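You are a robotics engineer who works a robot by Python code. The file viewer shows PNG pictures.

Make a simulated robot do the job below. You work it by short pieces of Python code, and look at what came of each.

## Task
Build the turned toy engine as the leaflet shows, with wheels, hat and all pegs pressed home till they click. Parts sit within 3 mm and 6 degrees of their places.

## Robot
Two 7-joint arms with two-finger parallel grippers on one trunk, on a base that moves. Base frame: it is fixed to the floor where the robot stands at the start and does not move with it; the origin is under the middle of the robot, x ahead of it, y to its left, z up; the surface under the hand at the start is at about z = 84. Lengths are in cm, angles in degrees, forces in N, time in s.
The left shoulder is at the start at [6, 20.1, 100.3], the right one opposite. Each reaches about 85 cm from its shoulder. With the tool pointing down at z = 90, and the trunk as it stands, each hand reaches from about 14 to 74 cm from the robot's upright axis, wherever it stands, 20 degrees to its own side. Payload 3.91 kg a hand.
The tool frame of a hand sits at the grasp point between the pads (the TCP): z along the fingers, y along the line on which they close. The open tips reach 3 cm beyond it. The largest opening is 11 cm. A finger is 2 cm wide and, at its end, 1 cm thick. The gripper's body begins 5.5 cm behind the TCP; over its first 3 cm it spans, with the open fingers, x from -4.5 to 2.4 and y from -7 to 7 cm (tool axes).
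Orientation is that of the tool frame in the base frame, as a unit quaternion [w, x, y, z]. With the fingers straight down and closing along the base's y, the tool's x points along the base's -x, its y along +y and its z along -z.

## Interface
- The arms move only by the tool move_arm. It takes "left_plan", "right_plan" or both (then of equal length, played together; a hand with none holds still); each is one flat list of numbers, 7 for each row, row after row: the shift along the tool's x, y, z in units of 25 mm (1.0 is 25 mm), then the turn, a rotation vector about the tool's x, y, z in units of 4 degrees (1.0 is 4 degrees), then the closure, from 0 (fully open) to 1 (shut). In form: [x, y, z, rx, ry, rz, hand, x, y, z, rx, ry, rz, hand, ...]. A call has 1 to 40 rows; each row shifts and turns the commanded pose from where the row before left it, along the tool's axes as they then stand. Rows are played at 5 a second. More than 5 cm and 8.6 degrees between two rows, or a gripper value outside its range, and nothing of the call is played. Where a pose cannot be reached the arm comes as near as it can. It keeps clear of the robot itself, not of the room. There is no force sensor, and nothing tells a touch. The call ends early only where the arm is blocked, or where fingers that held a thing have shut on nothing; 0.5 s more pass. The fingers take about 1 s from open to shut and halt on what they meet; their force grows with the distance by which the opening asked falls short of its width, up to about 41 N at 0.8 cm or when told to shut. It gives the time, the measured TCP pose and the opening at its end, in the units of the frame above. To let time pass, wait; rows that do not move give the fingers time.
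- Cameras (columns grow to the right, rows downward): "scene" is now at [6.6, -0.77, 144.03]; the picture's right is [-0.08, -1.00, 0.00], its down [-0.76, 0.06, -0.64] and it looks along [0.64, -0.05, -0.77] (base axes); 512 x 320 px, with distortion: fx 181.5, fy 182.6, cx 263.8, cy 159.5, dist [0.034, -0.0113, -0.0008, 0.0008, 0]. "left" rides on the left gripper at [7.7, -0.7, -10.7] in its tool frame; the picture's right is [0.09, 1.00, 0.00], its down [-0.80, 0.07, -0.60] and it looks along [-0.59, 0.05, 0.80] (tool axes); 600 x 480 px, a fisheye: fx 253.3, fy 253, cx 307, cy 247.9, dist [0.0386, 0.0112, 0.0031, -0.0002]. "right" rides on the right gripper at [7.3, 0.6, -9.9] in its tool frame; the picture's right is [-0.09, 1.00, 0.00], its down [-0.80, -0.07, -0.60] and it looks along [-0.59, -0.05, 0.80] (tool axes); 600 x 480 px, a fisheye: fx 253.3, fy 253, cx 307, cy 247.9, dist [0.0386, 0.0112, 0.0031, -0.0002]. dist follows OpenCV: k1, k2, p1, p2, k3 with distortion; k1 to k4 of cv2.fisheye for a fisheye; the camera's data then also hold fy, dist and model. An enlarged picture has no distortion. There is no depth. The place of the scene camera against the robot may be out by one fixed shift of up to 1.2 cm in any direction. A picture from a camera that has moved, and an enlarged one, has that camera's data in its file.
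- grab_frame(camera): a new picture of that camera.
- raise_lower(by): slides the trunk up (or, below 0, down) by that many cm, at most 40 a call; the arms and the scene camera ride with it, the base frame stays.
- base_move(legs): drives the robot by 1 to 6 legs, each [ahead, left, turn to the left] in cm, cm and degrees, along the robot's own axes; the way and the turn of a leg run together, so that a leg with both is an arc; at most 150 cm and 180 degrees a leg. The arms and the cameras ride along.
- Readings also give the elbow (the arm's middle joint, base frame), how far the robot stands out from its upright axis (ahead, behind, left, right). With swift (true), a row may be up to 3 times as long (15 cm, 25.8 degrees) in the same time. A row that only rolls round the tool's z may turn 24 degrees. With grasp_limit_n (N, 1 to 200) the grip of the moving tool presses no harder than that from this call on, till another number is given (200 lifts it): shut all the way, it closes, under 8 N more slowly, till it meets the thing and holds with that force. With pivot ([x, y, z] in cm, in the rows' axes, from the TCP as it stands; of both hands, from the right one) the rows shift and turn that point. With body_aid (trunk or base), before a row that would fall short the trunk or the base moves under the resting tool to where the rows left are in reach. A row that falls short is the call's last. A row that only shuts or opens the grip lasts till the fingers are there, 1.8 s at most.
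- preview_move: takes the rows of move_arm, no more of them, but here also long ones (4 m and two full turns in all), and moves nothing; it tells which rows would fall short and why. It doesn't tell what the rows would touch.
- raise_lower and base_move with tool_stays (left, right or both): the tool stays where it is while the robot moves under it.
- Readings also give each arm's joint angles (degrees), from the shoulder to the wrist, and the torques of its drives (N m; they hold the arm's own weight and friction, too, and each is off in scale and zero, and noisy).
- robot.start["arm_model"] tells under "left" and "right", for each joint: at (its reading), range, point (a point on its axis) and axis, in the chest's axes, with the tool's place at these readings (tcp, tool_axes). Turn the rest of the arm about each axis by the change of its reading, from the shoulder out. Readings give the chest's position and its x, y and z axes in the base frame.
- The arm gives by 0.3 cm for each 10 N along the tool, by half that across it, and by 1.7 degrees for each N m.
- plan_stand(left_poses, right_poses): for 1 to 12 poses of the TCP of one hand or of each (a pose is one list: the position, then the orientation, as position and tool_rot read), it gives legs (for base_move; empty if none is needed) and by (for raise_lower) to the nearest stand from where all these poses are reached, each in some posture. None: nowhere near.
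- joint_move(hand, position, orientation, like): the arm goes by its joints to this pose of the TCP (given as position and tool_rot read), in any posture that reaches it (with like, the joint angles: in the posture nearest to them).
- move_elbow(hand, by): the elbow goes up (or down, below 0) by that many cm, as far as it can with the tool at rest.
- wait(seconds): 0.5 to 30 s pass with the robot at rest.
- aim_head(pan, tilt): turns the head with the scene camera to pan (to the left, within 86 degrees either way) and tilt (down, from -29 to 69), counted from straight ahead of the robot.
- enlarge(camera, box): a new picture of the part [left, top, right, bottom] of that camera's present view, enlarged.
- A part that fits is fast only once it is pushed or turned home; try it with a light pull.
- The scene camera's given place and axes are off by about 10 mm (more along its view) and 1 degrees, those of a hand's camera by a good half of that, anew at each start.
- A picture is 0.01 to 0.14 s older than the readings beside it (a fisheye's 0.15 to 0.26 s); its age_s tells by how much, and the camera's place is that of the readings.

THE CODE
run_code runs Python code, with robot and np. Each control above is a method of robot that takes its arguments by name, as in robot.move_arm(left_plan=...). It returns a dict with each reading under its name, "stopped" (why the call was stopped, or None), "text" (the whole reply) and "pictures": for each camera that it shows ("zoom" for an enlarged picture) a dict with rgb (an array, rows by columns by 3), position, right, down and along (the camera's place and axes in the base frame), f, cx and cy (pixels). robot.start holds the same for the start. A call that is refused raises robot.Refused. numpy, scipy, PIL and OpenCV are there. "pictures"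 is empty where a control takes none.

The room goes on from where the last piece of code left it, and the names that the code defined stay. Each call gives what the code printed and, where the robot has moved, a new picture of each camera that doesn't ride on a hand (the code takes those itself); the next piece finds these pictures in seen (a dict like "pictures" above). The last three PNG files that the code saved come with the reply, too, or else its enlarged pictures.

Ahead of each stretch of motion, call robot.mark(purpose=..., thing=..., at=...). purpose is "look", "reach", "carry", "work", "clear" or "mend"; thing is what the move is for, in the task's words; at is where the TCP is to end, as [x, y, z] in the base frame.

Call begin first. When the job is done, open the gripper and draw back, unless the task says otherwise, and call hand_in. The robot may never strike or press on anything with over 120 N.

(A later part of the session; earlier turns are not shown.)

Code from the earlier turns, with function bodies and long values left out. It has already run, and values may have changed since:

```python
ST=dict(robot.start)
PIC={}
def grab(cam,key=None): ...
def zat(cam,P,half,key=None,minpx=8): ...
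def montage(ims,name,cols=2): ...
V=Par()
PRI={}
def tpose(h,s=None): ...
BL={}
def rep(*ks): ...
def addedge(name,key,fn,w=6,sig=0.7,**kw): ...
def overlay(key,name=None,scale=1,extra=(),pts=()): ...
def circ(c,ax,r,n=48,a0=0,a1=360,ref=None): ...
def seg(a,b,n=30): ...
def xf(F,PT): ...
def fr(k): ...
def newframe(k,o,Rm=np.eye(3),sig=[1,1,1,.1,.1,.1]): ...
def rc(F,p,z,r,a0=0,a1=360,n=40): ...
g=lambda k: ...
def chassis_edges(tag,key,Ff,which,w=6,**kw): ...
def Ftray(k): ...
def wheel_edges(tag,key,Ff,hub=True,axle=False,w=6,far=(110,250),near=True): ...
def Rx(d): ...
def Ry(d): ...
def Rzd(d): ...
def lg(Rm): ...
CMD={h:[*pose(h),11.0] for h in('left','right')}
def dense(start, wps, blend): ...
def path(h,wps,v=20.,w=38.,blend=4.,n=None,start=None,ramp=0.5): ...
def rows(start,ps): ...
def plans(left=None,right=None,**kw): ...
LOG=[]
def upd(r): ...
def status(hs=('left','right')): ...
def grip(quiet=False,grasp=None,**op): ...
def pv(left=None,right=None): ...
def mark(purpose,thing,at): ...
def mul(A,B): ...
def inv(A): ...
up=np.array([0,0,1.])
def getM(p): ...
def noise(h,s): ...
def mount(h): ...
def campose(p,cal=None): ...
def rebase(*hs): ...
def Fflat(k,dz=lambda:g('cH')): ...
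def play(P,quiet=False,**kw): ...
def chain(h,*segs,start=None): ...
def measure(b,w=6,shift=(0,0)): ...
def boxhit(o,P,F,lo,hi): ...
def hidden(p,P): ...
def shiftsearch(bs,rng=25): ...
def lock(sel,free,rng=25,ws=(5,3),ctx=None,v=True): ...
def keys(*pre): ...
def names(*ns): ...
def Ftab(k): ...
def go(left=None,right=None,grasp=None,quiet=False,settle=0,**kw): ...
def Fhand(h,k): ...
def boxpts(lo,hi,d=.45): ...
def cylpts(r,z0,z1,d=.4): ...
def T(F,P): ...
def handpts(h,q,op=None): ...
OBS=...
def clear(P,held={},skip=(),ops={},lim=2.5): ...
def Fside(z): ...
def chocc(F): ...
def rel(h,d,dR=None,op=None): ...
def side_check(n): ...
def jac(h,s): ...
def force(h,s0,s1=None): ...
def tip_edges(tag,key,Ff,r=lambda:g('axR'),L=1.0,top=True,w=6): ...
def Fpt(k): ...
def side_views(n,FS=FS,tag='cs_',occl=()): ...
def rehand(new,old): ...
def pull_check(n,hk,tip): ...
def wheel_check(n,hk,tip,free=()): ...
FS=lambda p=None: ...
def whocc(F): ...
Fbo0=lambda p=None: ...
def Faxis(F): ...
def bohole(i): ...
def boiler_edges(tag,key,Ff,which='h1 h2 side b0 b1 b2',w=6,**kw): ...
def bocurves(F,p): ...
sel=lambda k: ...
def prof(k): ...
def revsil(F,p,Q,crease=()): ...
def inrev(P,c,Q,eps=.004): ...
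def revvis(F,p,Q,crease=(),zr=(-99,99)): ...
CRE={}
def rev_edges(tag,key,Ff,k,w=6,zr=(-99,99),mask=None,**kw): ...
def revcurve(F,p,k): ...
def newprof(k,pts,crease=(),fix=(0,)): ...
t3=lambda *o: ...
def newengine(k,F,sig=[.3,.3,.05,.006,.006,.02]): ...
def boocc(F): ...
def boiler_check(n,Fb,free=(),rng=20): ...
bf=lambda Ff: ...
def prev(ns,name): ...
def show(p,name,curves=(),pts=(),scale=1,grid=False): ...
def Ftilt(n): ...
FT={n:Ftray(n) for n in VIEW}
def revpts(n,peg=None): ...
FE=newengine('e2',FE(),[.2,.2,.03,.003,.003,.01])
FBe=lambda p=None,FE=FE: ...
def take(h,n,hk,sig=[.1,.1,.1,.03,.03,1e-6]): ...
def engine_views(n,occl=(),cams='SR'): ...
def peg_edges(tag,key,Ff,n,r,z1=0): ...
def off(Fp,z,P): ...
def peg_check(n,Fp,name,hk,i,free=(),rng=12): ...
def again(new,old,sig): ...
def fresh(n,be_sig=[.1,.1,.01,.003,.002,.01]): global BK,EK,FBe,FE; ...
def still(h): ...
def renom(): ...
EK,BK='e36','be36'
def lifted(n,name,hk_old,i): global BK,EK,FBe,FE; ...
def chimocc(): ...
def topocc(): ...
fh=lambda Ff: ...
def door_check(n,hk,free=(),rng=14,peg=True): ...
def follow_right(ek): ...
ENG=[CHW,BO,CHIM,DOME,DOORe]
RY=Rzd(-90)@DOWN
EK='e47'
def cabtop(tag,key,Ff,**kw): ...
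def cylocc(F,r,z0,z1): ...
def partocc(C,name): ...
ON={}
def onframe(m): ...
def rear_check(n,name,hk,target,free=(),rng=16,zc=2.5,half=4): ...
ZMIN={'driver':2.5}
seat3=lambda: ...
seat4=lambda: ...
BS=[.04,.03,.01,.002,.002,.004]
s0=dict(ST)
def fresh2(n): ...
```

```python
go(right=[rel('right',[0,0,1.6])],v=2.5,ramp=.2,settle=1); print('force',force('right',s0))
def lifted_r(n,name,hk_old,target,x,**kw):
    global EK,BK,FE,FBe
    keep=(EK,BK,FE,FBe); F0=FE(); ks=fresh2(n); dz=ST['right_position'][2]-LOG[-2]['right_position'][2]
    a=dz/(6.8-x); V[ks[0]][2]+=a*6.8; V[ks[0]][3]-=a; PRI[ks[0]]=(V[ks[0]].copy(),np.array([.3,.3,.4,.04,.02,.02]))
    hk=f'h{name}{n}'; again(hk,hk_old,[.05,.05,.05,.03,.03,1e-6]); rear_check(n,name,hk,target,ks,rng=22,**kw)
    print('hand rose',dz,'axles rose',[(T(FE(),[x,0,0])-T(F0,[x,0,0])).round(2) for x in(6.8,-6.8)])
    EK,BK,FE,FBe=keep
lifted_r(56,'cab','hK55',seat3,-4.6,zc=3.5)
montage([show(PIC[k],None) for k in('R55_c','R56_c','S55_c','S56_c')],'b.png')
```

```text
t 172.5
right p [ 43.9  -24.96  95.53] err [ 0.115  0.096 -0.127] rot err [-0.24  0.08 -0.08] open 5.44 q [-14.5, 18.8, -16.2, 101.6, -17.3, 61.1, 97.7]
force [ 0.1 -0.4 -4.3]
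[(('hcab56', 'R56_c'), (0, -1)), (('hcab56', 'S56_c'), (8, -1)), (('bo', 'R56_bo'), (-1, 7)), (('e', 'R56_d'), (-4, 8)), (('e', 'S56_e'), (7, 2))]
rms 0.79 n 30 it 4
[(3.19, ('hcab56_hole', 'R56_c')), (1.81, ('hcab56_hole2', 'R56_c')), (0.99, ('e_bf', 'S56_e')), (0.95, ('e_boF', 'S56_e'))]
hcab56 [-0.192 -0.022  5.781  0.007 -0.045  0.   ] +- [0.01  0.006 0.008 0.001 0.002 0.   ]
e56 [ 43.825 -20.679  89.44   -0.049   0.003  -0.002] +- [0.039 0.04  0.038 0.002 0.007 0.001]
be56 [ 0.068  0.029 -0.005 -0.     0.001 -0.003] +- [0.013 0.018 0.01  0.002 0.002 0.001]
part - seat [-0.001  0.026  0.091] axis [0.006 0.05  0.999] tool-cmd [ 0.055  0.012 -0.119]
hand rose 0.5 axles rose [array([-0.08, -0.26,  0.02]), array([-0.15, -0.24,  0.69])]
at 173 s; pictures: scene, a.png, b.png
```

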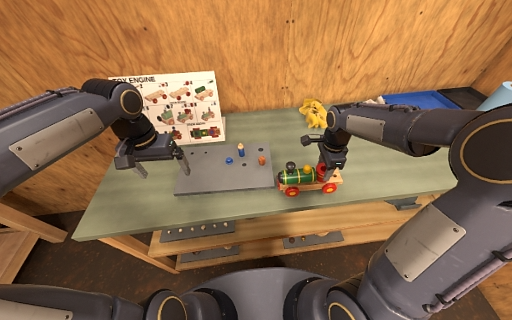

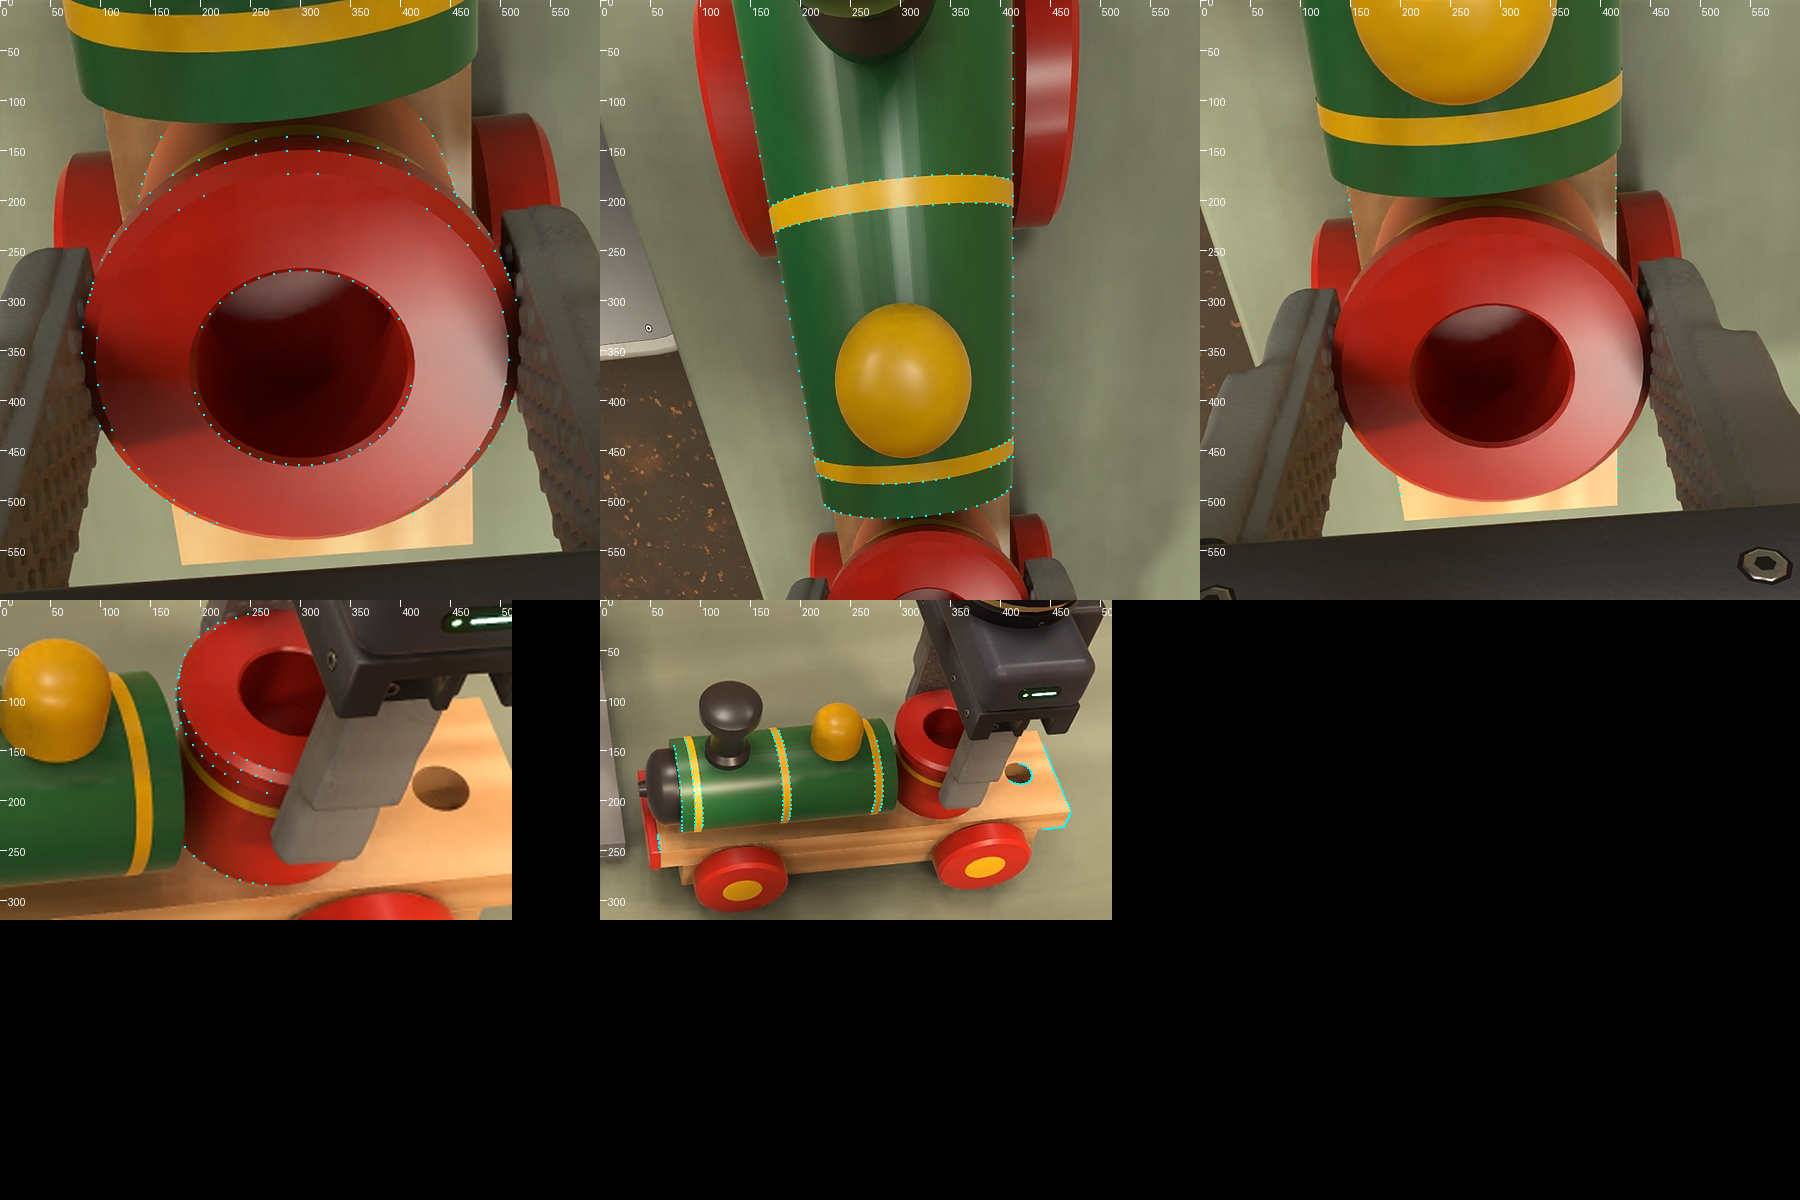

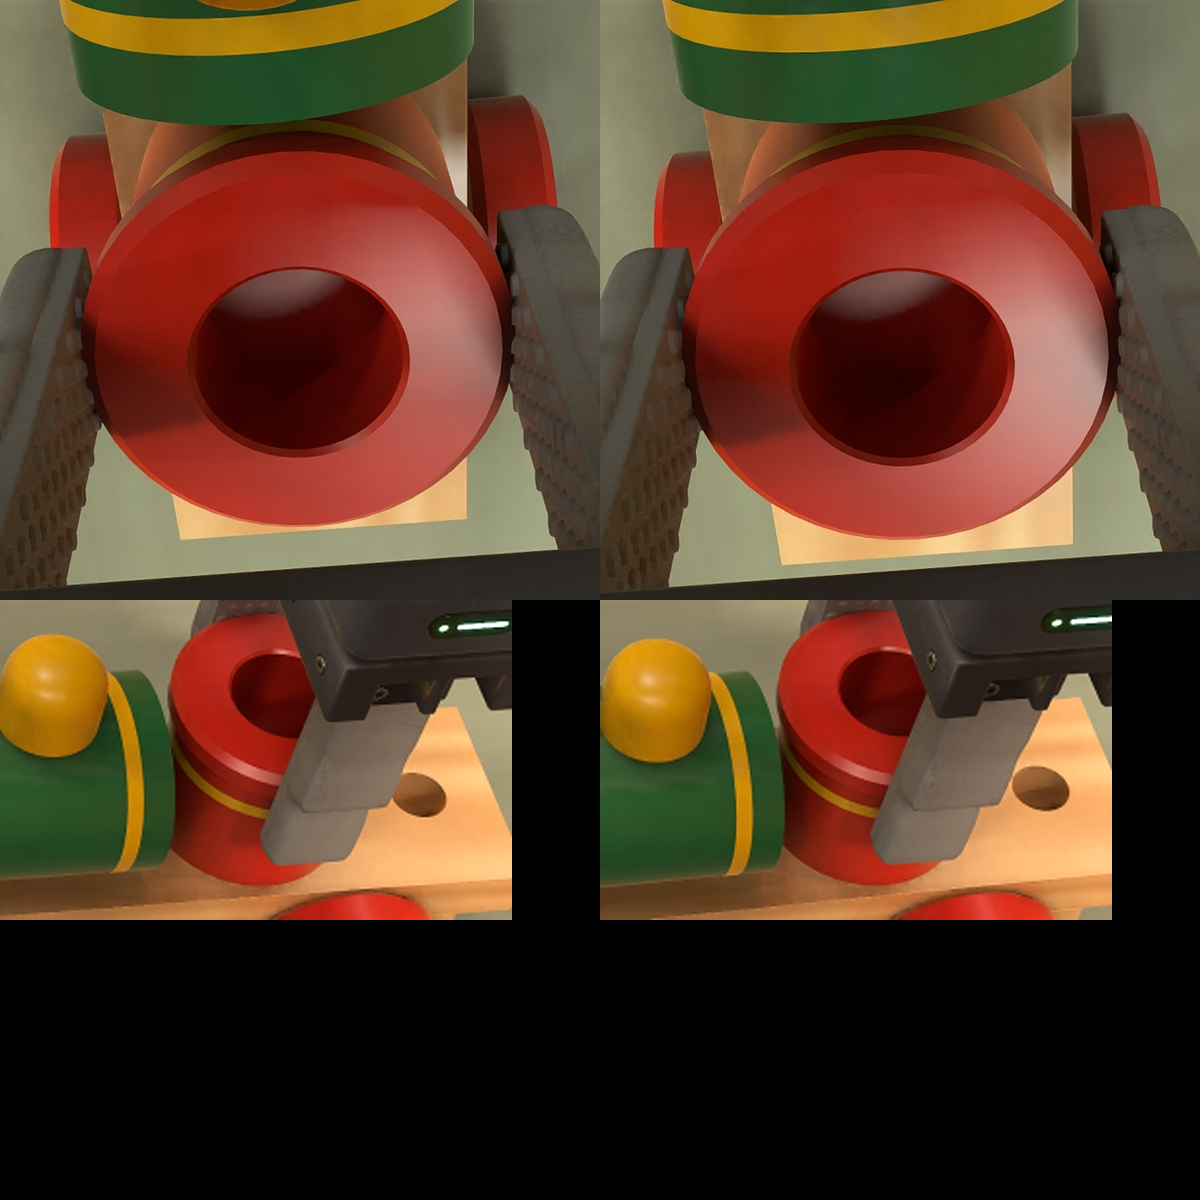

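```python
print(CMD['right'][0], ST['right_position'], ST['right_opening'], ST['right_joint angles'] if 'right_joint angles' in ST else list(ST.keys()))
print({k:(FT[k]()[0].round(2)) for k in FT})
print(list(OBS.keys()))
print('ZMIN',ZMIN, 'ON',ON)
for m in ('barrel','driver','hat','cab'): print(m, prof(m).round(2).tolist())
p=grab('scene'); show(p,'a.png') if False else None
```

```text
[ 43.785 -25.056  95.657] [43.9, -24.96, 95.53] 5.44 [-14.5, 18.8, -16.2, 101.6, -17.3, 61.1, 97.7]
{'chim': array([63.72, 26.51, 85.93]), 'dome': array([63.71, 20.51, 85.93]), 'door': array([55.2 ,  3.51, 85.93]), 'barrel': array([55.2 , -4.  , 85.93]), 'driver': array([60.62,  4.46, 85.93]), 'hat': array([57.55,  9.8 , 85.93]), 'cab': array([63.21, -4.02, 85.93])}
['barrel', 'driver', 'hat', 'tray', 'leaflet', 'engine']
ZMIN {'driver': 2.5} ON {}
barrel [[0.0, 1.21], [0.89, 1.44], [1.66, 1.5], [2.74, 1.42], [3.4, 1.2]]
driver [[0.0, 1.1], [0.01, 1.24], [3.51, 1.24], [4.04, 1.02], [4.2, 0.61], [4.83, 1.12], [5.3, 1.24], [5.76, 1.15], [6.21, 0.91], [6.21, 0.5], [6.86, 0.5], [7.01, 0.39]]
hat [[0.0, 1.6], [0.31, 1.6], [0.45, 1.15], [1.51, 1.15], [1.71, 0.9]]
cab [[0.0, 2.52], [4.1, 2.52], [4.26, 2.8], [4.77, 2.8], [4.97, 2.6]]
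at 173 s; pictures: none, as the robot has not moved
```

```python
mark('clear','cab',CMD['right'][0]+[0,0,-.57])
go(right=[rel('right',[0,0,-.57])],v=2,ramp=.2)
grip(right=7.4)
newframe('onCab',[V['hX'][2],0,0.03],np.eye(3),[.03,.03,.05,.003,.003,1e-6]); ON['cab']='onCab'
ENG.append(revpts('cab')+[V['hX'][2],0,0]); OBS['engine']=T(FE(),np.vstack(ENG))
pb=FT['barrel']()[0]; c=CMD['right'][0]
Gb=pb+[-.12,-.05,3.9]
W=[(c+[0,0,4.0],RY,7.4),(np.array([Gb[0],Gb[1]-4,98.5]),RY,6.0),(Gb+[0,0,5.5],RY,5.5),(Gb+[0,0,3.5],RY,5.5)]
W=[(c+[0,0,4.2],RY,7.4),(np.array([53.5,-21,100.]),RY,6.5),(Gb+[0,0,8],RY,5.5),(Gb+[0,0,3.5],RY,5.5)]
P=plans(right=W,v=20,blend=4); clear(P); pv(P) if False else None
for q in P['right']: print(q[0].round(1),round(q[2],1))
```

```text
t 173.4
right p [ 43.81 -25.    95.06] err [ 0.025  0.056 -0.027] rot err [ 0.08  0.08 -0.  ] open 5.44 q [-14.2, 19.2, -16.2, 102.0, -17.0, 60.1, 97.4]
t 174.1
right p [ 43.81 -24.98  95.11] err [0.025 0.076 0.023] rot err [ 0.08  0.08 -0.  ] open 7.38 q [-14.2, 19.2, -16.2, 101.9, -17.0, 60.2, 97.4]
rows 11 near: {('right', 'engine'): (0.74, 0), ('right', 'barrel'): (1.69, 10)}
[ 43.8 -25.1  95.9] 7.4
[ 44.1 -24.9  98.2] 7.4
[ 47.2 -23.6  99.5] 7.1
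[ 50.8 -22.   99.8] 6.7
[ 53.4 -19.1  99.7] 6.4
[ 54.  -15.2  99.3] 6.2
[ 54.4 -11.3  98.8] 5.9
[54.8 -7.4 98.2] 5.7
[55.1 -4.2 96.5] 5.5
[55.1 -4.1 94.1] 5.5
[55.1 -4.1 93.3] 5.5
at 174 s; pictures: scene
```

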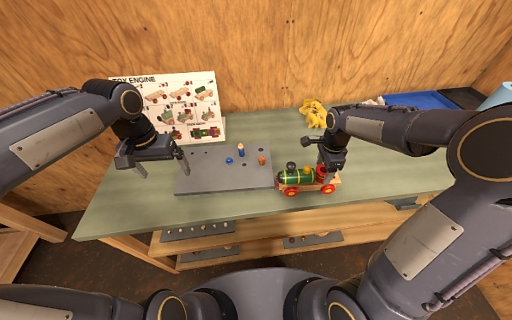

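```python
W=[(c+[0,0,4.6],RY,7.4),(np.array([53.5,-21,100.]),RY,6.5),(Gb+[0,0,8],RY,5.5),(Gb+[0,0,3.5],RY,5.5)]
P=plans(right=W,v=20,blend=4); clear(P)
mark('reach','barrel',Gb)
play({'right':P['right']+[P['right'][-1]]*2})
zat('right',pb+[0,0,1.7],3.2,'R57_b'); rev_edges('ba_','R57_b',FT['barrel'],'barrel')
zat('right',FT['driver']()[0]+[0,0,3.5],4.5,'R57_d')
zat('right',pb+[0,0,1.7],9,'R57_w')
montage([overlay('R57_b'),overlay('R57_d',extra=[T(FT['driver'](),revpts('driver'))[::9]]),overlay('R57_w')],'a.png',3)
```

```text
rows 12 near: {('right', 'engine'): (0.74, 0), ('right', 'barrel'): (1.69, 11)}
t 177.2
right p [55.21 -3.91 93.12] err [ 0.134  0.14  -0.211] rot err [-0.24  0.24 -0.  ] open 5.45 q [-27.5, 49.5, -9.7, 69.7, -12.2, 69.1, 115.9]
at 177 s; pictures: scene, a.png
```

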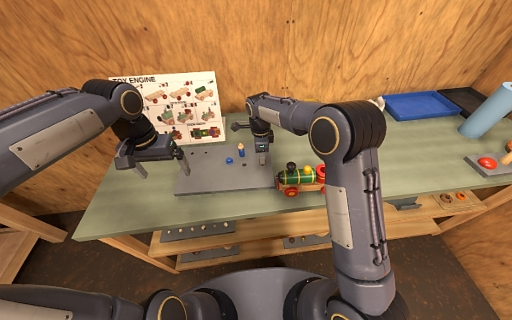

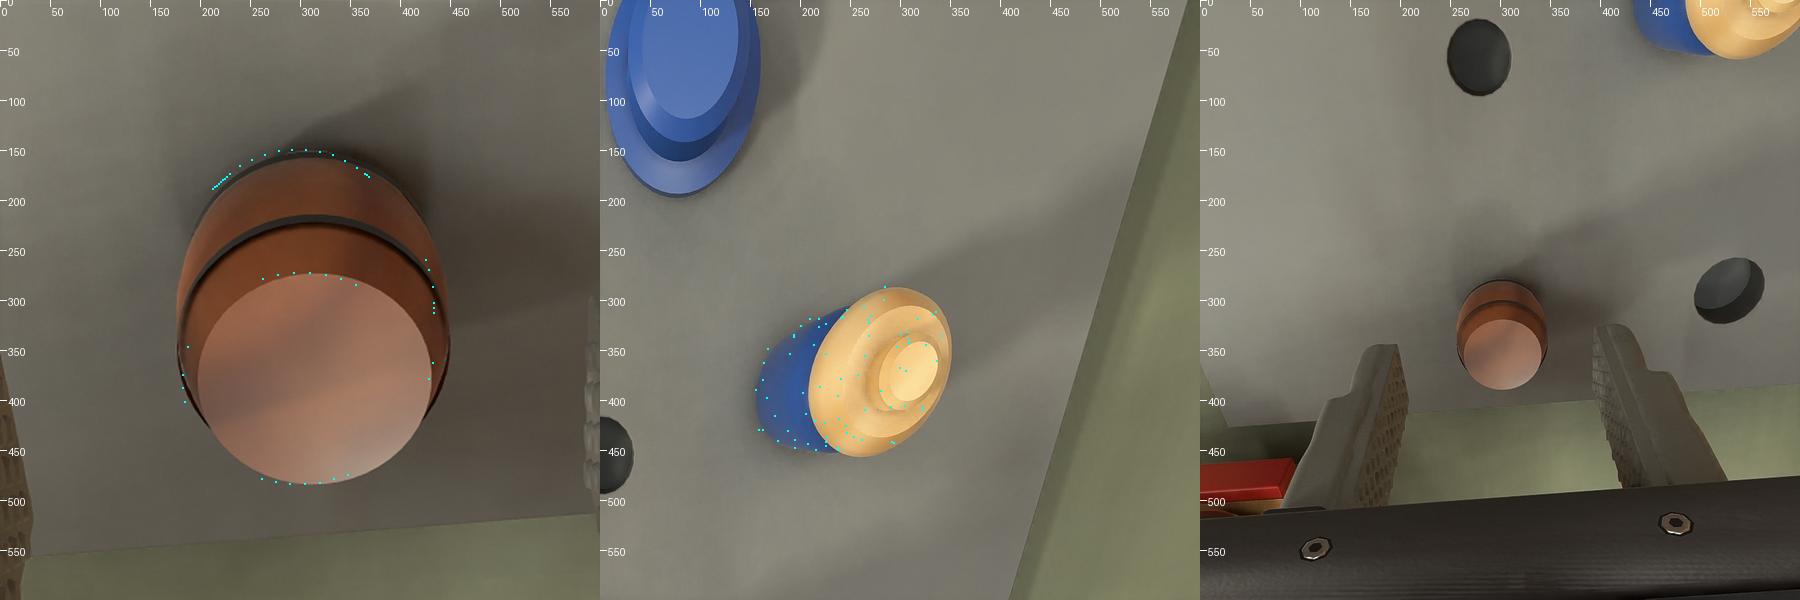

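```python
print(CRE['barrel'],CRE['driver'],CRE['hat'])
rev_edges('dr_','R57_d',FT['driver'],'driver')
addedge('ba_top','R57_b',lambda p:xf(FT['barrel'](),circ([0,0,prof('barrel')[-1,0]],[0,0,1],prof('barrel')[-1,1],40)))
renom(); lock(keys('R57'),names(),rng=14)
print(tpose('right')[0]-CMD['right'][0], tpose('right')[0]-pb, tpose('right')[1].round(3))
montage([overlay('R57_b'),overlay('R57_d')],'a.png',2)
```

```text
(4,) (8, 10, 11) (1, 3, 4)
[(('ba', 'R57_b'), (14, 1)), (('dr', 'R57_d'), (7, 1))]
rms 0.99 n 6 it 1
[(0.68, ('ba_rev', 'R57_b')), (0.48, ('dr_rev', 'R57_d')), (0.29, ('ba_top', 'R57_b'))]
[-0.011  0.173 -0.169] [-0.131  0.123  7.231] [[ 0.001  1.    -0.005]
 [ 1.    -0.001 -0.003]
 [-0.003 -0.005 -1.   ]]
at 177 s; pictures: a.png
```

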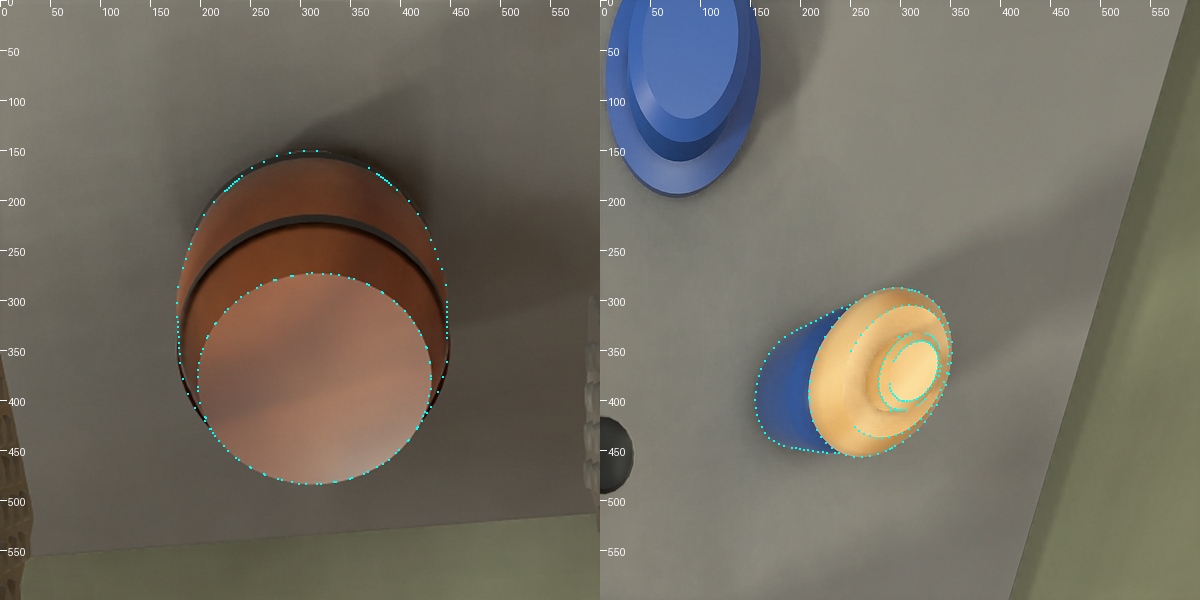

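```python
Gb=pb+[-.04,-.15,4.0]
mark('reach','barrel',Gb)
go(right=[(Gb,RY,4.6)],v=9,ramp=.3,settle=1)
zat('right',pb+[0,0,1.7],3.2,'R58_b'); rev_edges('ba_','R58_b',FT['barrel'],'barrel')
zat('right',FT['driver']()[0]+[0,0,3.5],4.5,'R58_d'); rev_edges('dr_','R58_d',FT['driver'],'driver')
renom(); lock(keys('R58'),names(),rng=20)
print(tpose('right')[0]-CMD['right'][0], tpose('right')[0]-pb)
montage([overlay('R58_b'),overlay('R58_d')],'a.png',2)
d=tpose('right')[0]-pb
if abs(d[0])<.2 and abs(d[1])<.25:
    Fba=take('right','barrel','hba'); grip(right=0)
    zat('right',pb+[0,0,1.7],3.2,'R59_b'); rev_edges('hba_','R59_b',Fba,'barrel'); overlay('R59_b','b.png')
```

```text
t 178.3
right p [55.12 -4.1  89.99] err [-0.036  0.05   0.059] rot err [-0.32  0.32 -0.  ] open 4.75 q [-26.5, 51.8, -10.1, 71.7, -12.3, 64.7, 115.7]
[(('ba', 'R58_b'), (-2, -19)), (('dr', 'R58_d'), (-7, -1))]
rms 1.11 n 6 it 2
[(0.63, ('ba_rev', 'R58_b')), (0.4, ('dr_rev', 'R58_d'))]
[-0.016  0.017  0.369] [-0.056 -0.133  4.369]
t 179.3
right p [55.28 -4.09 89.97] err [0.124 0.06  0.039] rot err [-0.16 -0.16 -0.16] open 2.76 q [-26.6, 51.5, -10.2, 72.1, -12.4, 64.2, 115.9]
at 179 s; pictures: scene, a.png, b.png
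```

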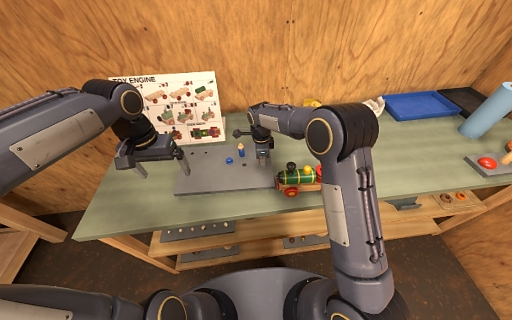

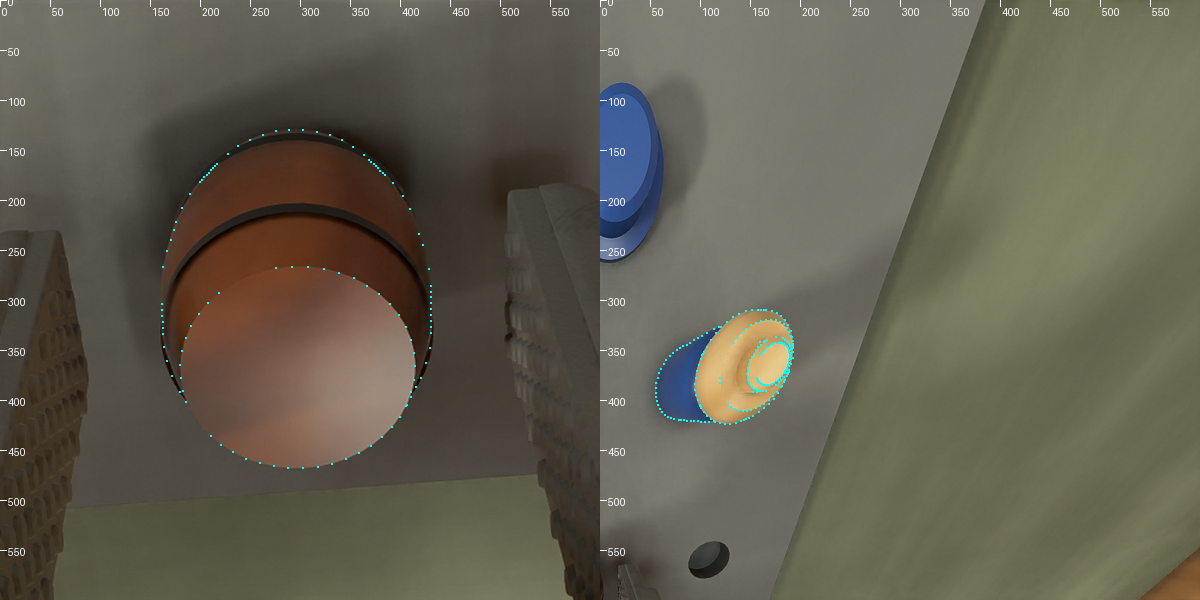

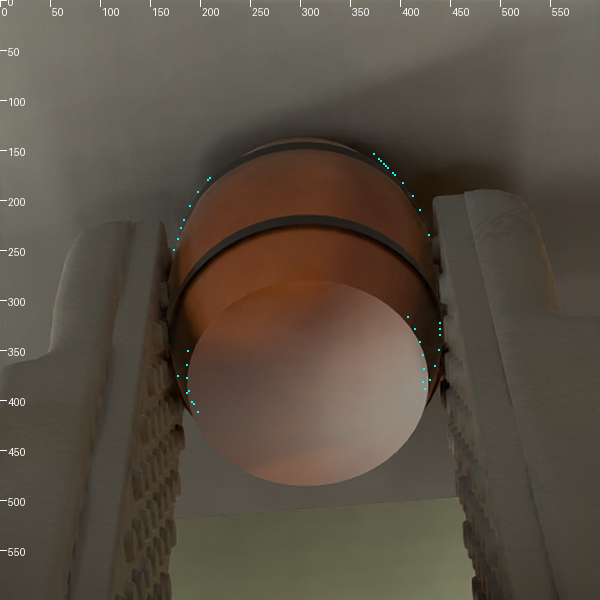

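```python
for k in [k for k in BL if k[1]=='R59_b']: BL.pop(k)
rev_edges('ba_','R59_b',FT['barrel'],'barrel')
zat('right',FT['driver']()[0]+[0,0,3.5],4.5,'R59_d'); rev_edges('dr_','R59_d',FT['driver'],'driver')
renom(); lock(keys('R59'),names(),rng=20)
print(tpose('right')[0]-CMD['right'][0], tpose('right')[0]-pb)
Fba=take('right','barrel','hba'); print(fr('hba'))
montage([overlay('R59_b'),overlay('R59_d')],'a.png',2)
s4=seat4(); off=-(RY@fr('hba')[0]); print(s4,off)
Hb=s4+off+[-.1,-.05,1.2+.75+.1]; c=CMD['right'][0]
W=[(c+[0,0,4.5],RY,0),(np.array([54.,-30.,97.5]),RY,0),(Hb+[0,0,2.2],RY,0),(Hb,RY,0)]
P=plans(right=W,v=18,blend=3); clear(P,held={'right':(fr('hba'),revpts('barrel',(.7,1.3)))})
for q in P['right']: print(q[0].round(1))
```

```text
[(('ba', 'R59_b'), (8, -7)), (('dr', 'R59_d'), (4, -2))]
rms 0.93 n 6 it 1
[(0.46, ('dr_rev', 'R59_d')), (0.36, ('ba_rev', 'R59_b'))]
[0.039 0.015 0.082] [-0.001 -0.135  4.082]
(array([0.147, 0.   , 4.081]), array([[ 0.001,  1.   , -0.003],
       [ 1.   , -0.001,  0.001],
       [ 0.001, -0.003, -1.   ]]))
[ 43.978 -29.837  89.082] [ 0.    -0.147  4.081]
rows 14 near: {('right', 'tray'): (1.72, 0), ('right_held', 'table'): (1.2, 0), ('right_held', 'tray'): (0.24, 0), ('right', 'engine'): (1.26, 11), ('right_held', 'engine'): (0.56, 12)}
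[55.2 -4.2 90.6]
[55.2 -4.2 92.7]
[55.  -6.6 94.7]
[ 54.9 -10.   95.1]
[ 54.7 -13.5  95.5]
[ 54.6 -17.   96. ]
[ 54.4 -20.5  96.4]
[ 54.3 -24.   96.8]
[ 54.1 -27.5  97.2]
[ 51.9 -29.9  97.5]
[ 48.4 -30.   97.5]
[ 45.1 -30.   97.3]
[ 43.9 -30.   95.9]
[ 43.9 -30.   95.2]
at 179 s; pictures: a.png
```

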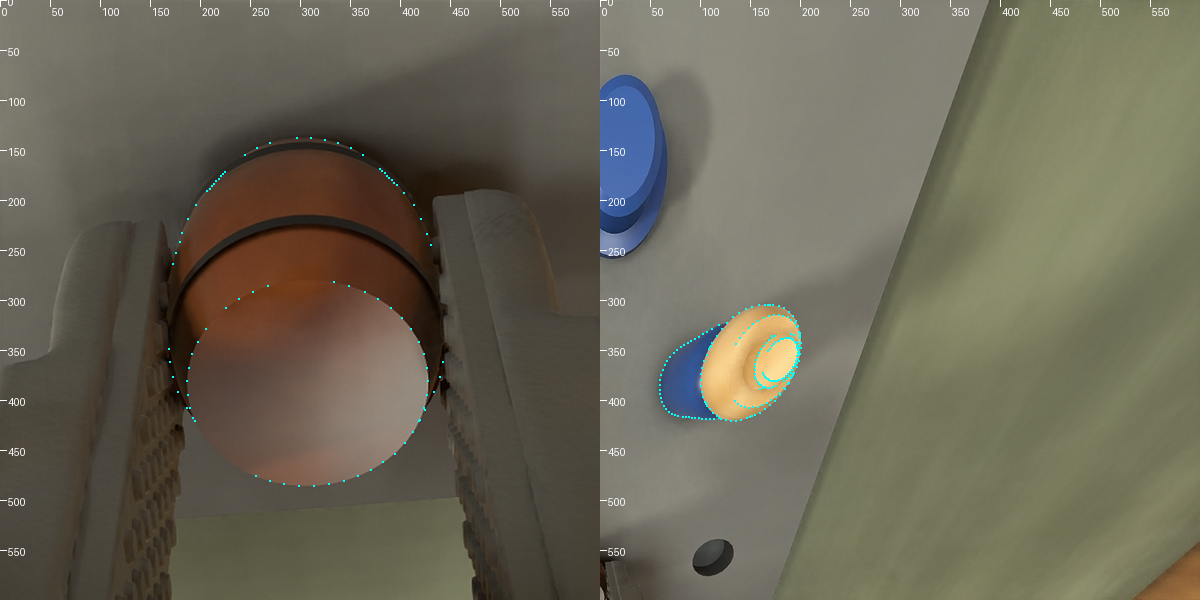

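```python
F0=FE(); ks=fresh2(59); F=FE()
zat('scene',T(F,[2,0,2.5]),8.8,'S59_e'); PIC['S59_e']['occl']=topocc()+partocc(onframe('cab')(),'cab')
boiler_edges('e_bo','S59_e',FBe,'b0 b1 b2 F'); addedge('e_bf','S59_e',lambda p,FE=FE:xf(FE(),seg([g('bfX'),1.6,0],[g('bfX'),2.8,0],8)))
renom(); lock(keys('S59'),names(*ks),rng=24); print(FE()[0]-F0[0], seat4())
overlay('S59_e','a.png')
```

```text
[(('e', 'S59_e'), (1, -1))]
rms 0.41 n 18 it 1
[(0.71, ('e_boF', 'S59_e')), (0.3, ('e_bf', 'S59_e')), (0.21, ('e_bob11', 'S59_e')), (0.15, ('e_bob2-1', 'S59_e'))]
[-0.241 -0.048  0.011] [ 43.684 -29.885  89.113]
at 179 s; pictures: a.png
```

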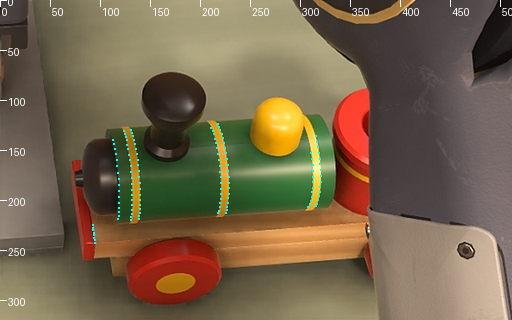

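```python
Hb=np.array([43.85,-29.88,89.1])+off+[-.08,-.1,1.2+.75+.1]
W=[(c+[0,0,5.0],RY,0),(np.array([52.,-30.2,97.3]),RY,0),(Hb+[0,0,2.0],RY,0),(Hb,RY,0)]
P=plans(right=W,v=18,blend=3.5); clear(P,held={'right':(fr('hba'),revpts('barrel',(.7,1.3)))})
mark('carry','barrel',Hb-[0,0,2.0])
play({'right':P['right']+[P['right'][-1]]*2})
again('hba60','hba',[.05,.05,.05,.03,.03,1e-6])
e=rear_check(60,'barrel','hba60',seat4,free=fresh2(60),zc=1.2,half=3.4)
```

```text
rows 14 near: {('right', 'tray'): (1.68, 0), ('right_held', 'table'): (1.16, 0), ('right_held', 'tray'): (0.26, 0), ('right', 'engine'): (1.34, 11), ('right_held', 'engine'): (0.66, 12)}
t 182.6
right p [ 43.82 -30.1   95.41] err [0.05  0.027 0.179] rot err [-0.08  0.24 -0.  ] open 2.76 q [-8.3, 18.2, -17.8, 99.5, -16.5, 61.1, 89.3]
[(('hba60', 'R60_c'), (0, 0)), (('hba60', 'S60_c'), (5, 1)), (('bo', 'R60_bo'), (-2, -9)), (('e', 'R60_d'), (0, 6)), (('e', 'S60_e'), (0, -2)), (('cab', 'R60_cab'), (0, -13)), (('cab', 'S60_cab'), (1, -3))]
rms 0.97 n 30 it 5
[(3.08, ('cab_hole', 'R60_cab')), (2.65, ('cab_hole2', 'R60_cab')), (1.55, ('e_bf', 'S60_e')), (1.15, ('bo_side', 'R60_bo'))]
hba60 [ 0.182  0.034  4.079 -0.011  0.011  0.   ] +- [0.008 0.005 0.01  0.002 0.002 0.   ]
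e60 [ 43.709 -20.401  89.151  -0.003  -0.003  -0.002] +- [0.038 0.038 0.023 0.001 0.001 0.001]
be60 [ 0.042  0.023 -0.015 -0.     0.    -0.002] +- [0.008 0.008 0.009 0.002 0.002 0.001]
part - seat [ 0.128 -0.168  2.039] axis [-0.007 -0.012  1.   ] tool-cmd [ 0.024 -0.024  0.07 ]
at 183 s; pictures: scene, a.png
```

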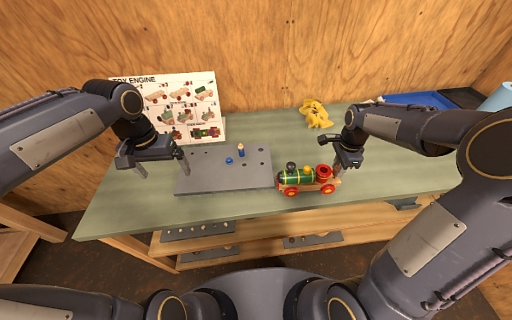

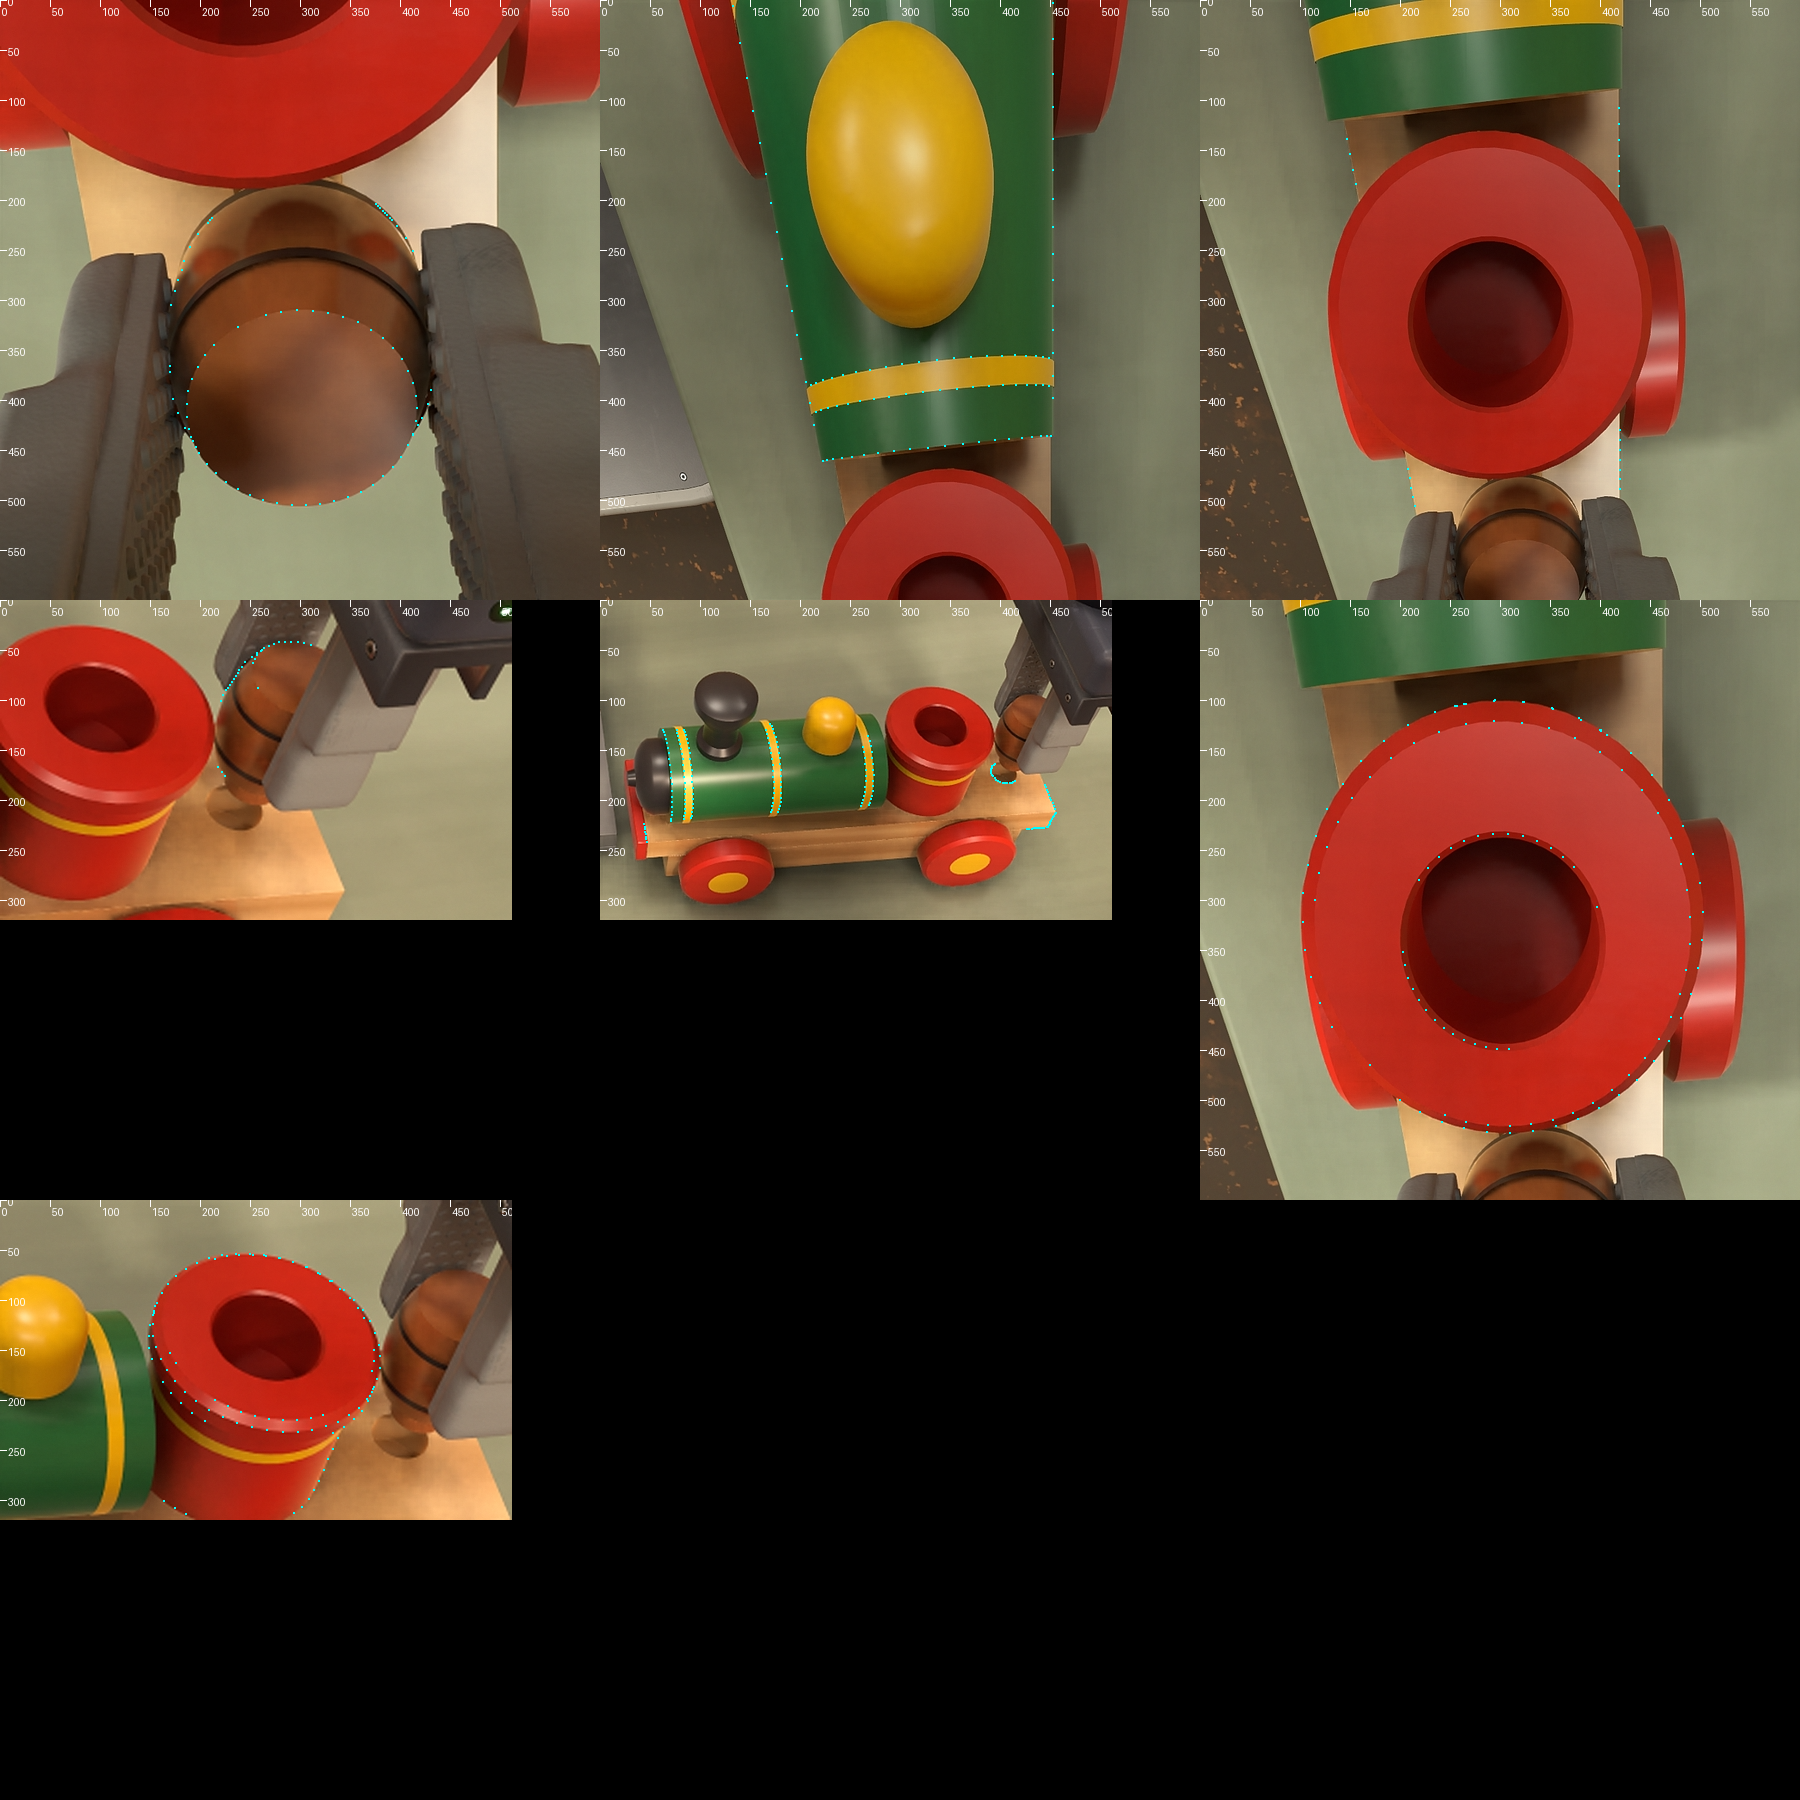

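```python
s0=dict(ST); mark('carry','barrel',CMD['right'][0]-e)
go(right=[rel('right',[-e[0],-e[1],-.3]),rel('right',[-e[0],-e[1],-1.3])],v=2.5,ramp=.2,blend=.2,settle=2)
print(force('right',s0))
again('hba61','hba60',[.05,.05,.05,.03,.03,1e-6])
e=rear_check(61,'barrel','hba61',seat4,free=fresh2(61),zc=1.2,half=3.4)
montage([overlay('R61_c'),show(PIC['S61_c'],None),show(PIC['S61_e'],None)],'a.png',3)
```

```text
t 183.9
right p [ 43.7  -29.78  94.17] err [0.058 0.18  0.239] rot err [-0.08  0.08 -0.  ] open 2.76 q [-8.0, 19.2, -18.0, 100.9, -16.6, 58.7, 89.5]
[-0.7  0.   3.7]
[(('hba61', 'R61_c'), (0, 0)), (('hba61', 'S61_c'), (8, 1)), (('bo', 'R61_bo'), (-2, -10)), (('e', 'R61_d'), (0, 8)), (('e', 'S61_e'), (1, -1)), (('cab', 'R61_cab'), (0, -16)), (('cab', 'S61_cab'), (3, -2))]
rms 0.89 n 30 it 4
[(2.89, ('cab_hole', 'R61_cab')), (1.88, ('cab_hole2', 'R61_cab')), (1.54, ('e_bf', 'S61_e')), (0.97, ('bo_side', 'R61_bo'))]
hba61 [ 0.166  0.007  4.059 -0.002  0.003  0.   ] +- [0.012 0.01  0.01  0.003 0.003 0.   ]
e61 [ 43.783 -20.287  89.174  -0.003  -0.003  -0.002] +- [0.038 0.038 0.023 0.001 0.001 0.002]
be61 [ 0.045  0.018 -0.014  0.    -0.001 -0.003] +- [0.008 0.008 0.009 0.002 0.002 0.001]
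part - seat [0.011 0.016 0.784] axis [ 0.    -0.005  1.   ] tool-cmd [0.13  0.119 0.116]
at 184 s; pictures: scene, a.png
```

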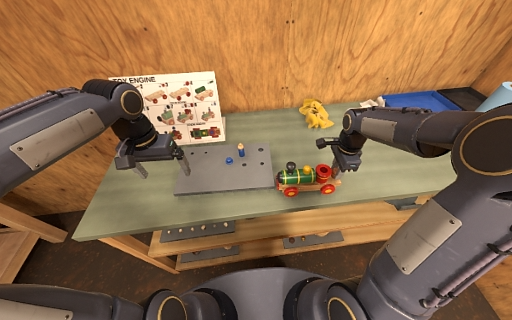

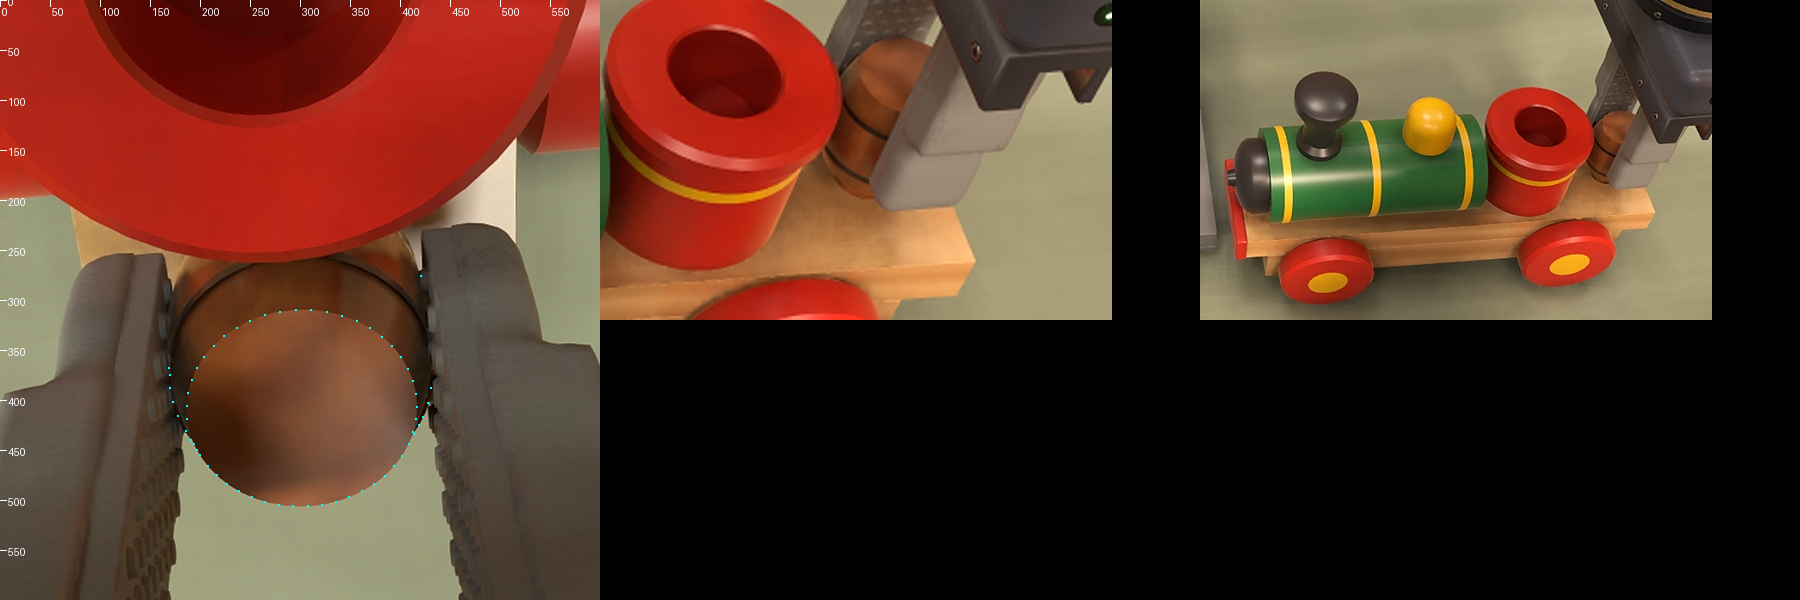

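```python
mark('work','barrel',CMD['right'][0]-[0,0,e[2]])
go(right=[rel('right',[0,0,-(e[2]+.62)])],v=2,ramp=.2,settle=2)
print(force('right',s0))
again('hba62','hba61',[.05,.05,.15,.03,.03,1e-6])
ks=fresh2(62); PRI[ks[0]]=(V[ks[0]].copy(),np.array([.3,.3,.4,.04,.02,.02]))
e=rear_check(62,'barrel','hba62',seat4,free=ks,zc=1.2,half=3.4,rng=22)
montage([overlay('R62_c'),overlay('R62_cab'),overlay('R62_bo'),show(PIC['S62_c'],None),overlay('S62_e')],'a.png',3)
```

```text
t 185.4
right p [ 43.77 -29.94  93.16] err [0.128 0.02  0.633] rot err [-0.24 -0.24 -0.  ] open 2.76 q [-7.6, 20.1, -18.1, 101.6, -16.5, 56.9, 89.5]
[ 1.5  0.  14.8]
[(('hba62', 'R62_c'), (0, 0)), (('hba62', 'S62_c'), (1, 0)), (('bo', 'R62_bo'), (3, 8)), (('e', 'R62_d'), (1, -5)), (('e', 'S62_e'), (2, 0)), (('cab', 'R62_cab'), (2, 11)), (('cab', 'S62_cab'), (5, 1))]
rms 0.88 n 30 it 2
[(3.83, ('cab_hole', 'R62_cab')), (1.57, ('cab_hole2', 'R62_cab')), (1.38, ('e_bf', 'S62_e')), (0.85, ('bo_side', 'R62_bo'))]
hba62 [ 0.155  0.005  4.066 -0.002  0.001  0.   ] +- [0.012 0.01  0.01  0.003 0.003 0.   ]
e62 [ 43.826 -20.326  89.138   0.     -0.003  -0.002] +- [0.038 0.038 0.037 0.002 0.001 0.002]
be62 [ 0.049  0.018 -0.015  0.    -0.    -0.002] +- [0.008 0.008 0.009 0.002 0.002 0.001]
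part - seat [ 0.013  0.002 -0.037] axis [-0.003  0.     1.   ] tool-cmd [0.159 0.089 0.639]
at 185 s; pictures: scene, a.png
```

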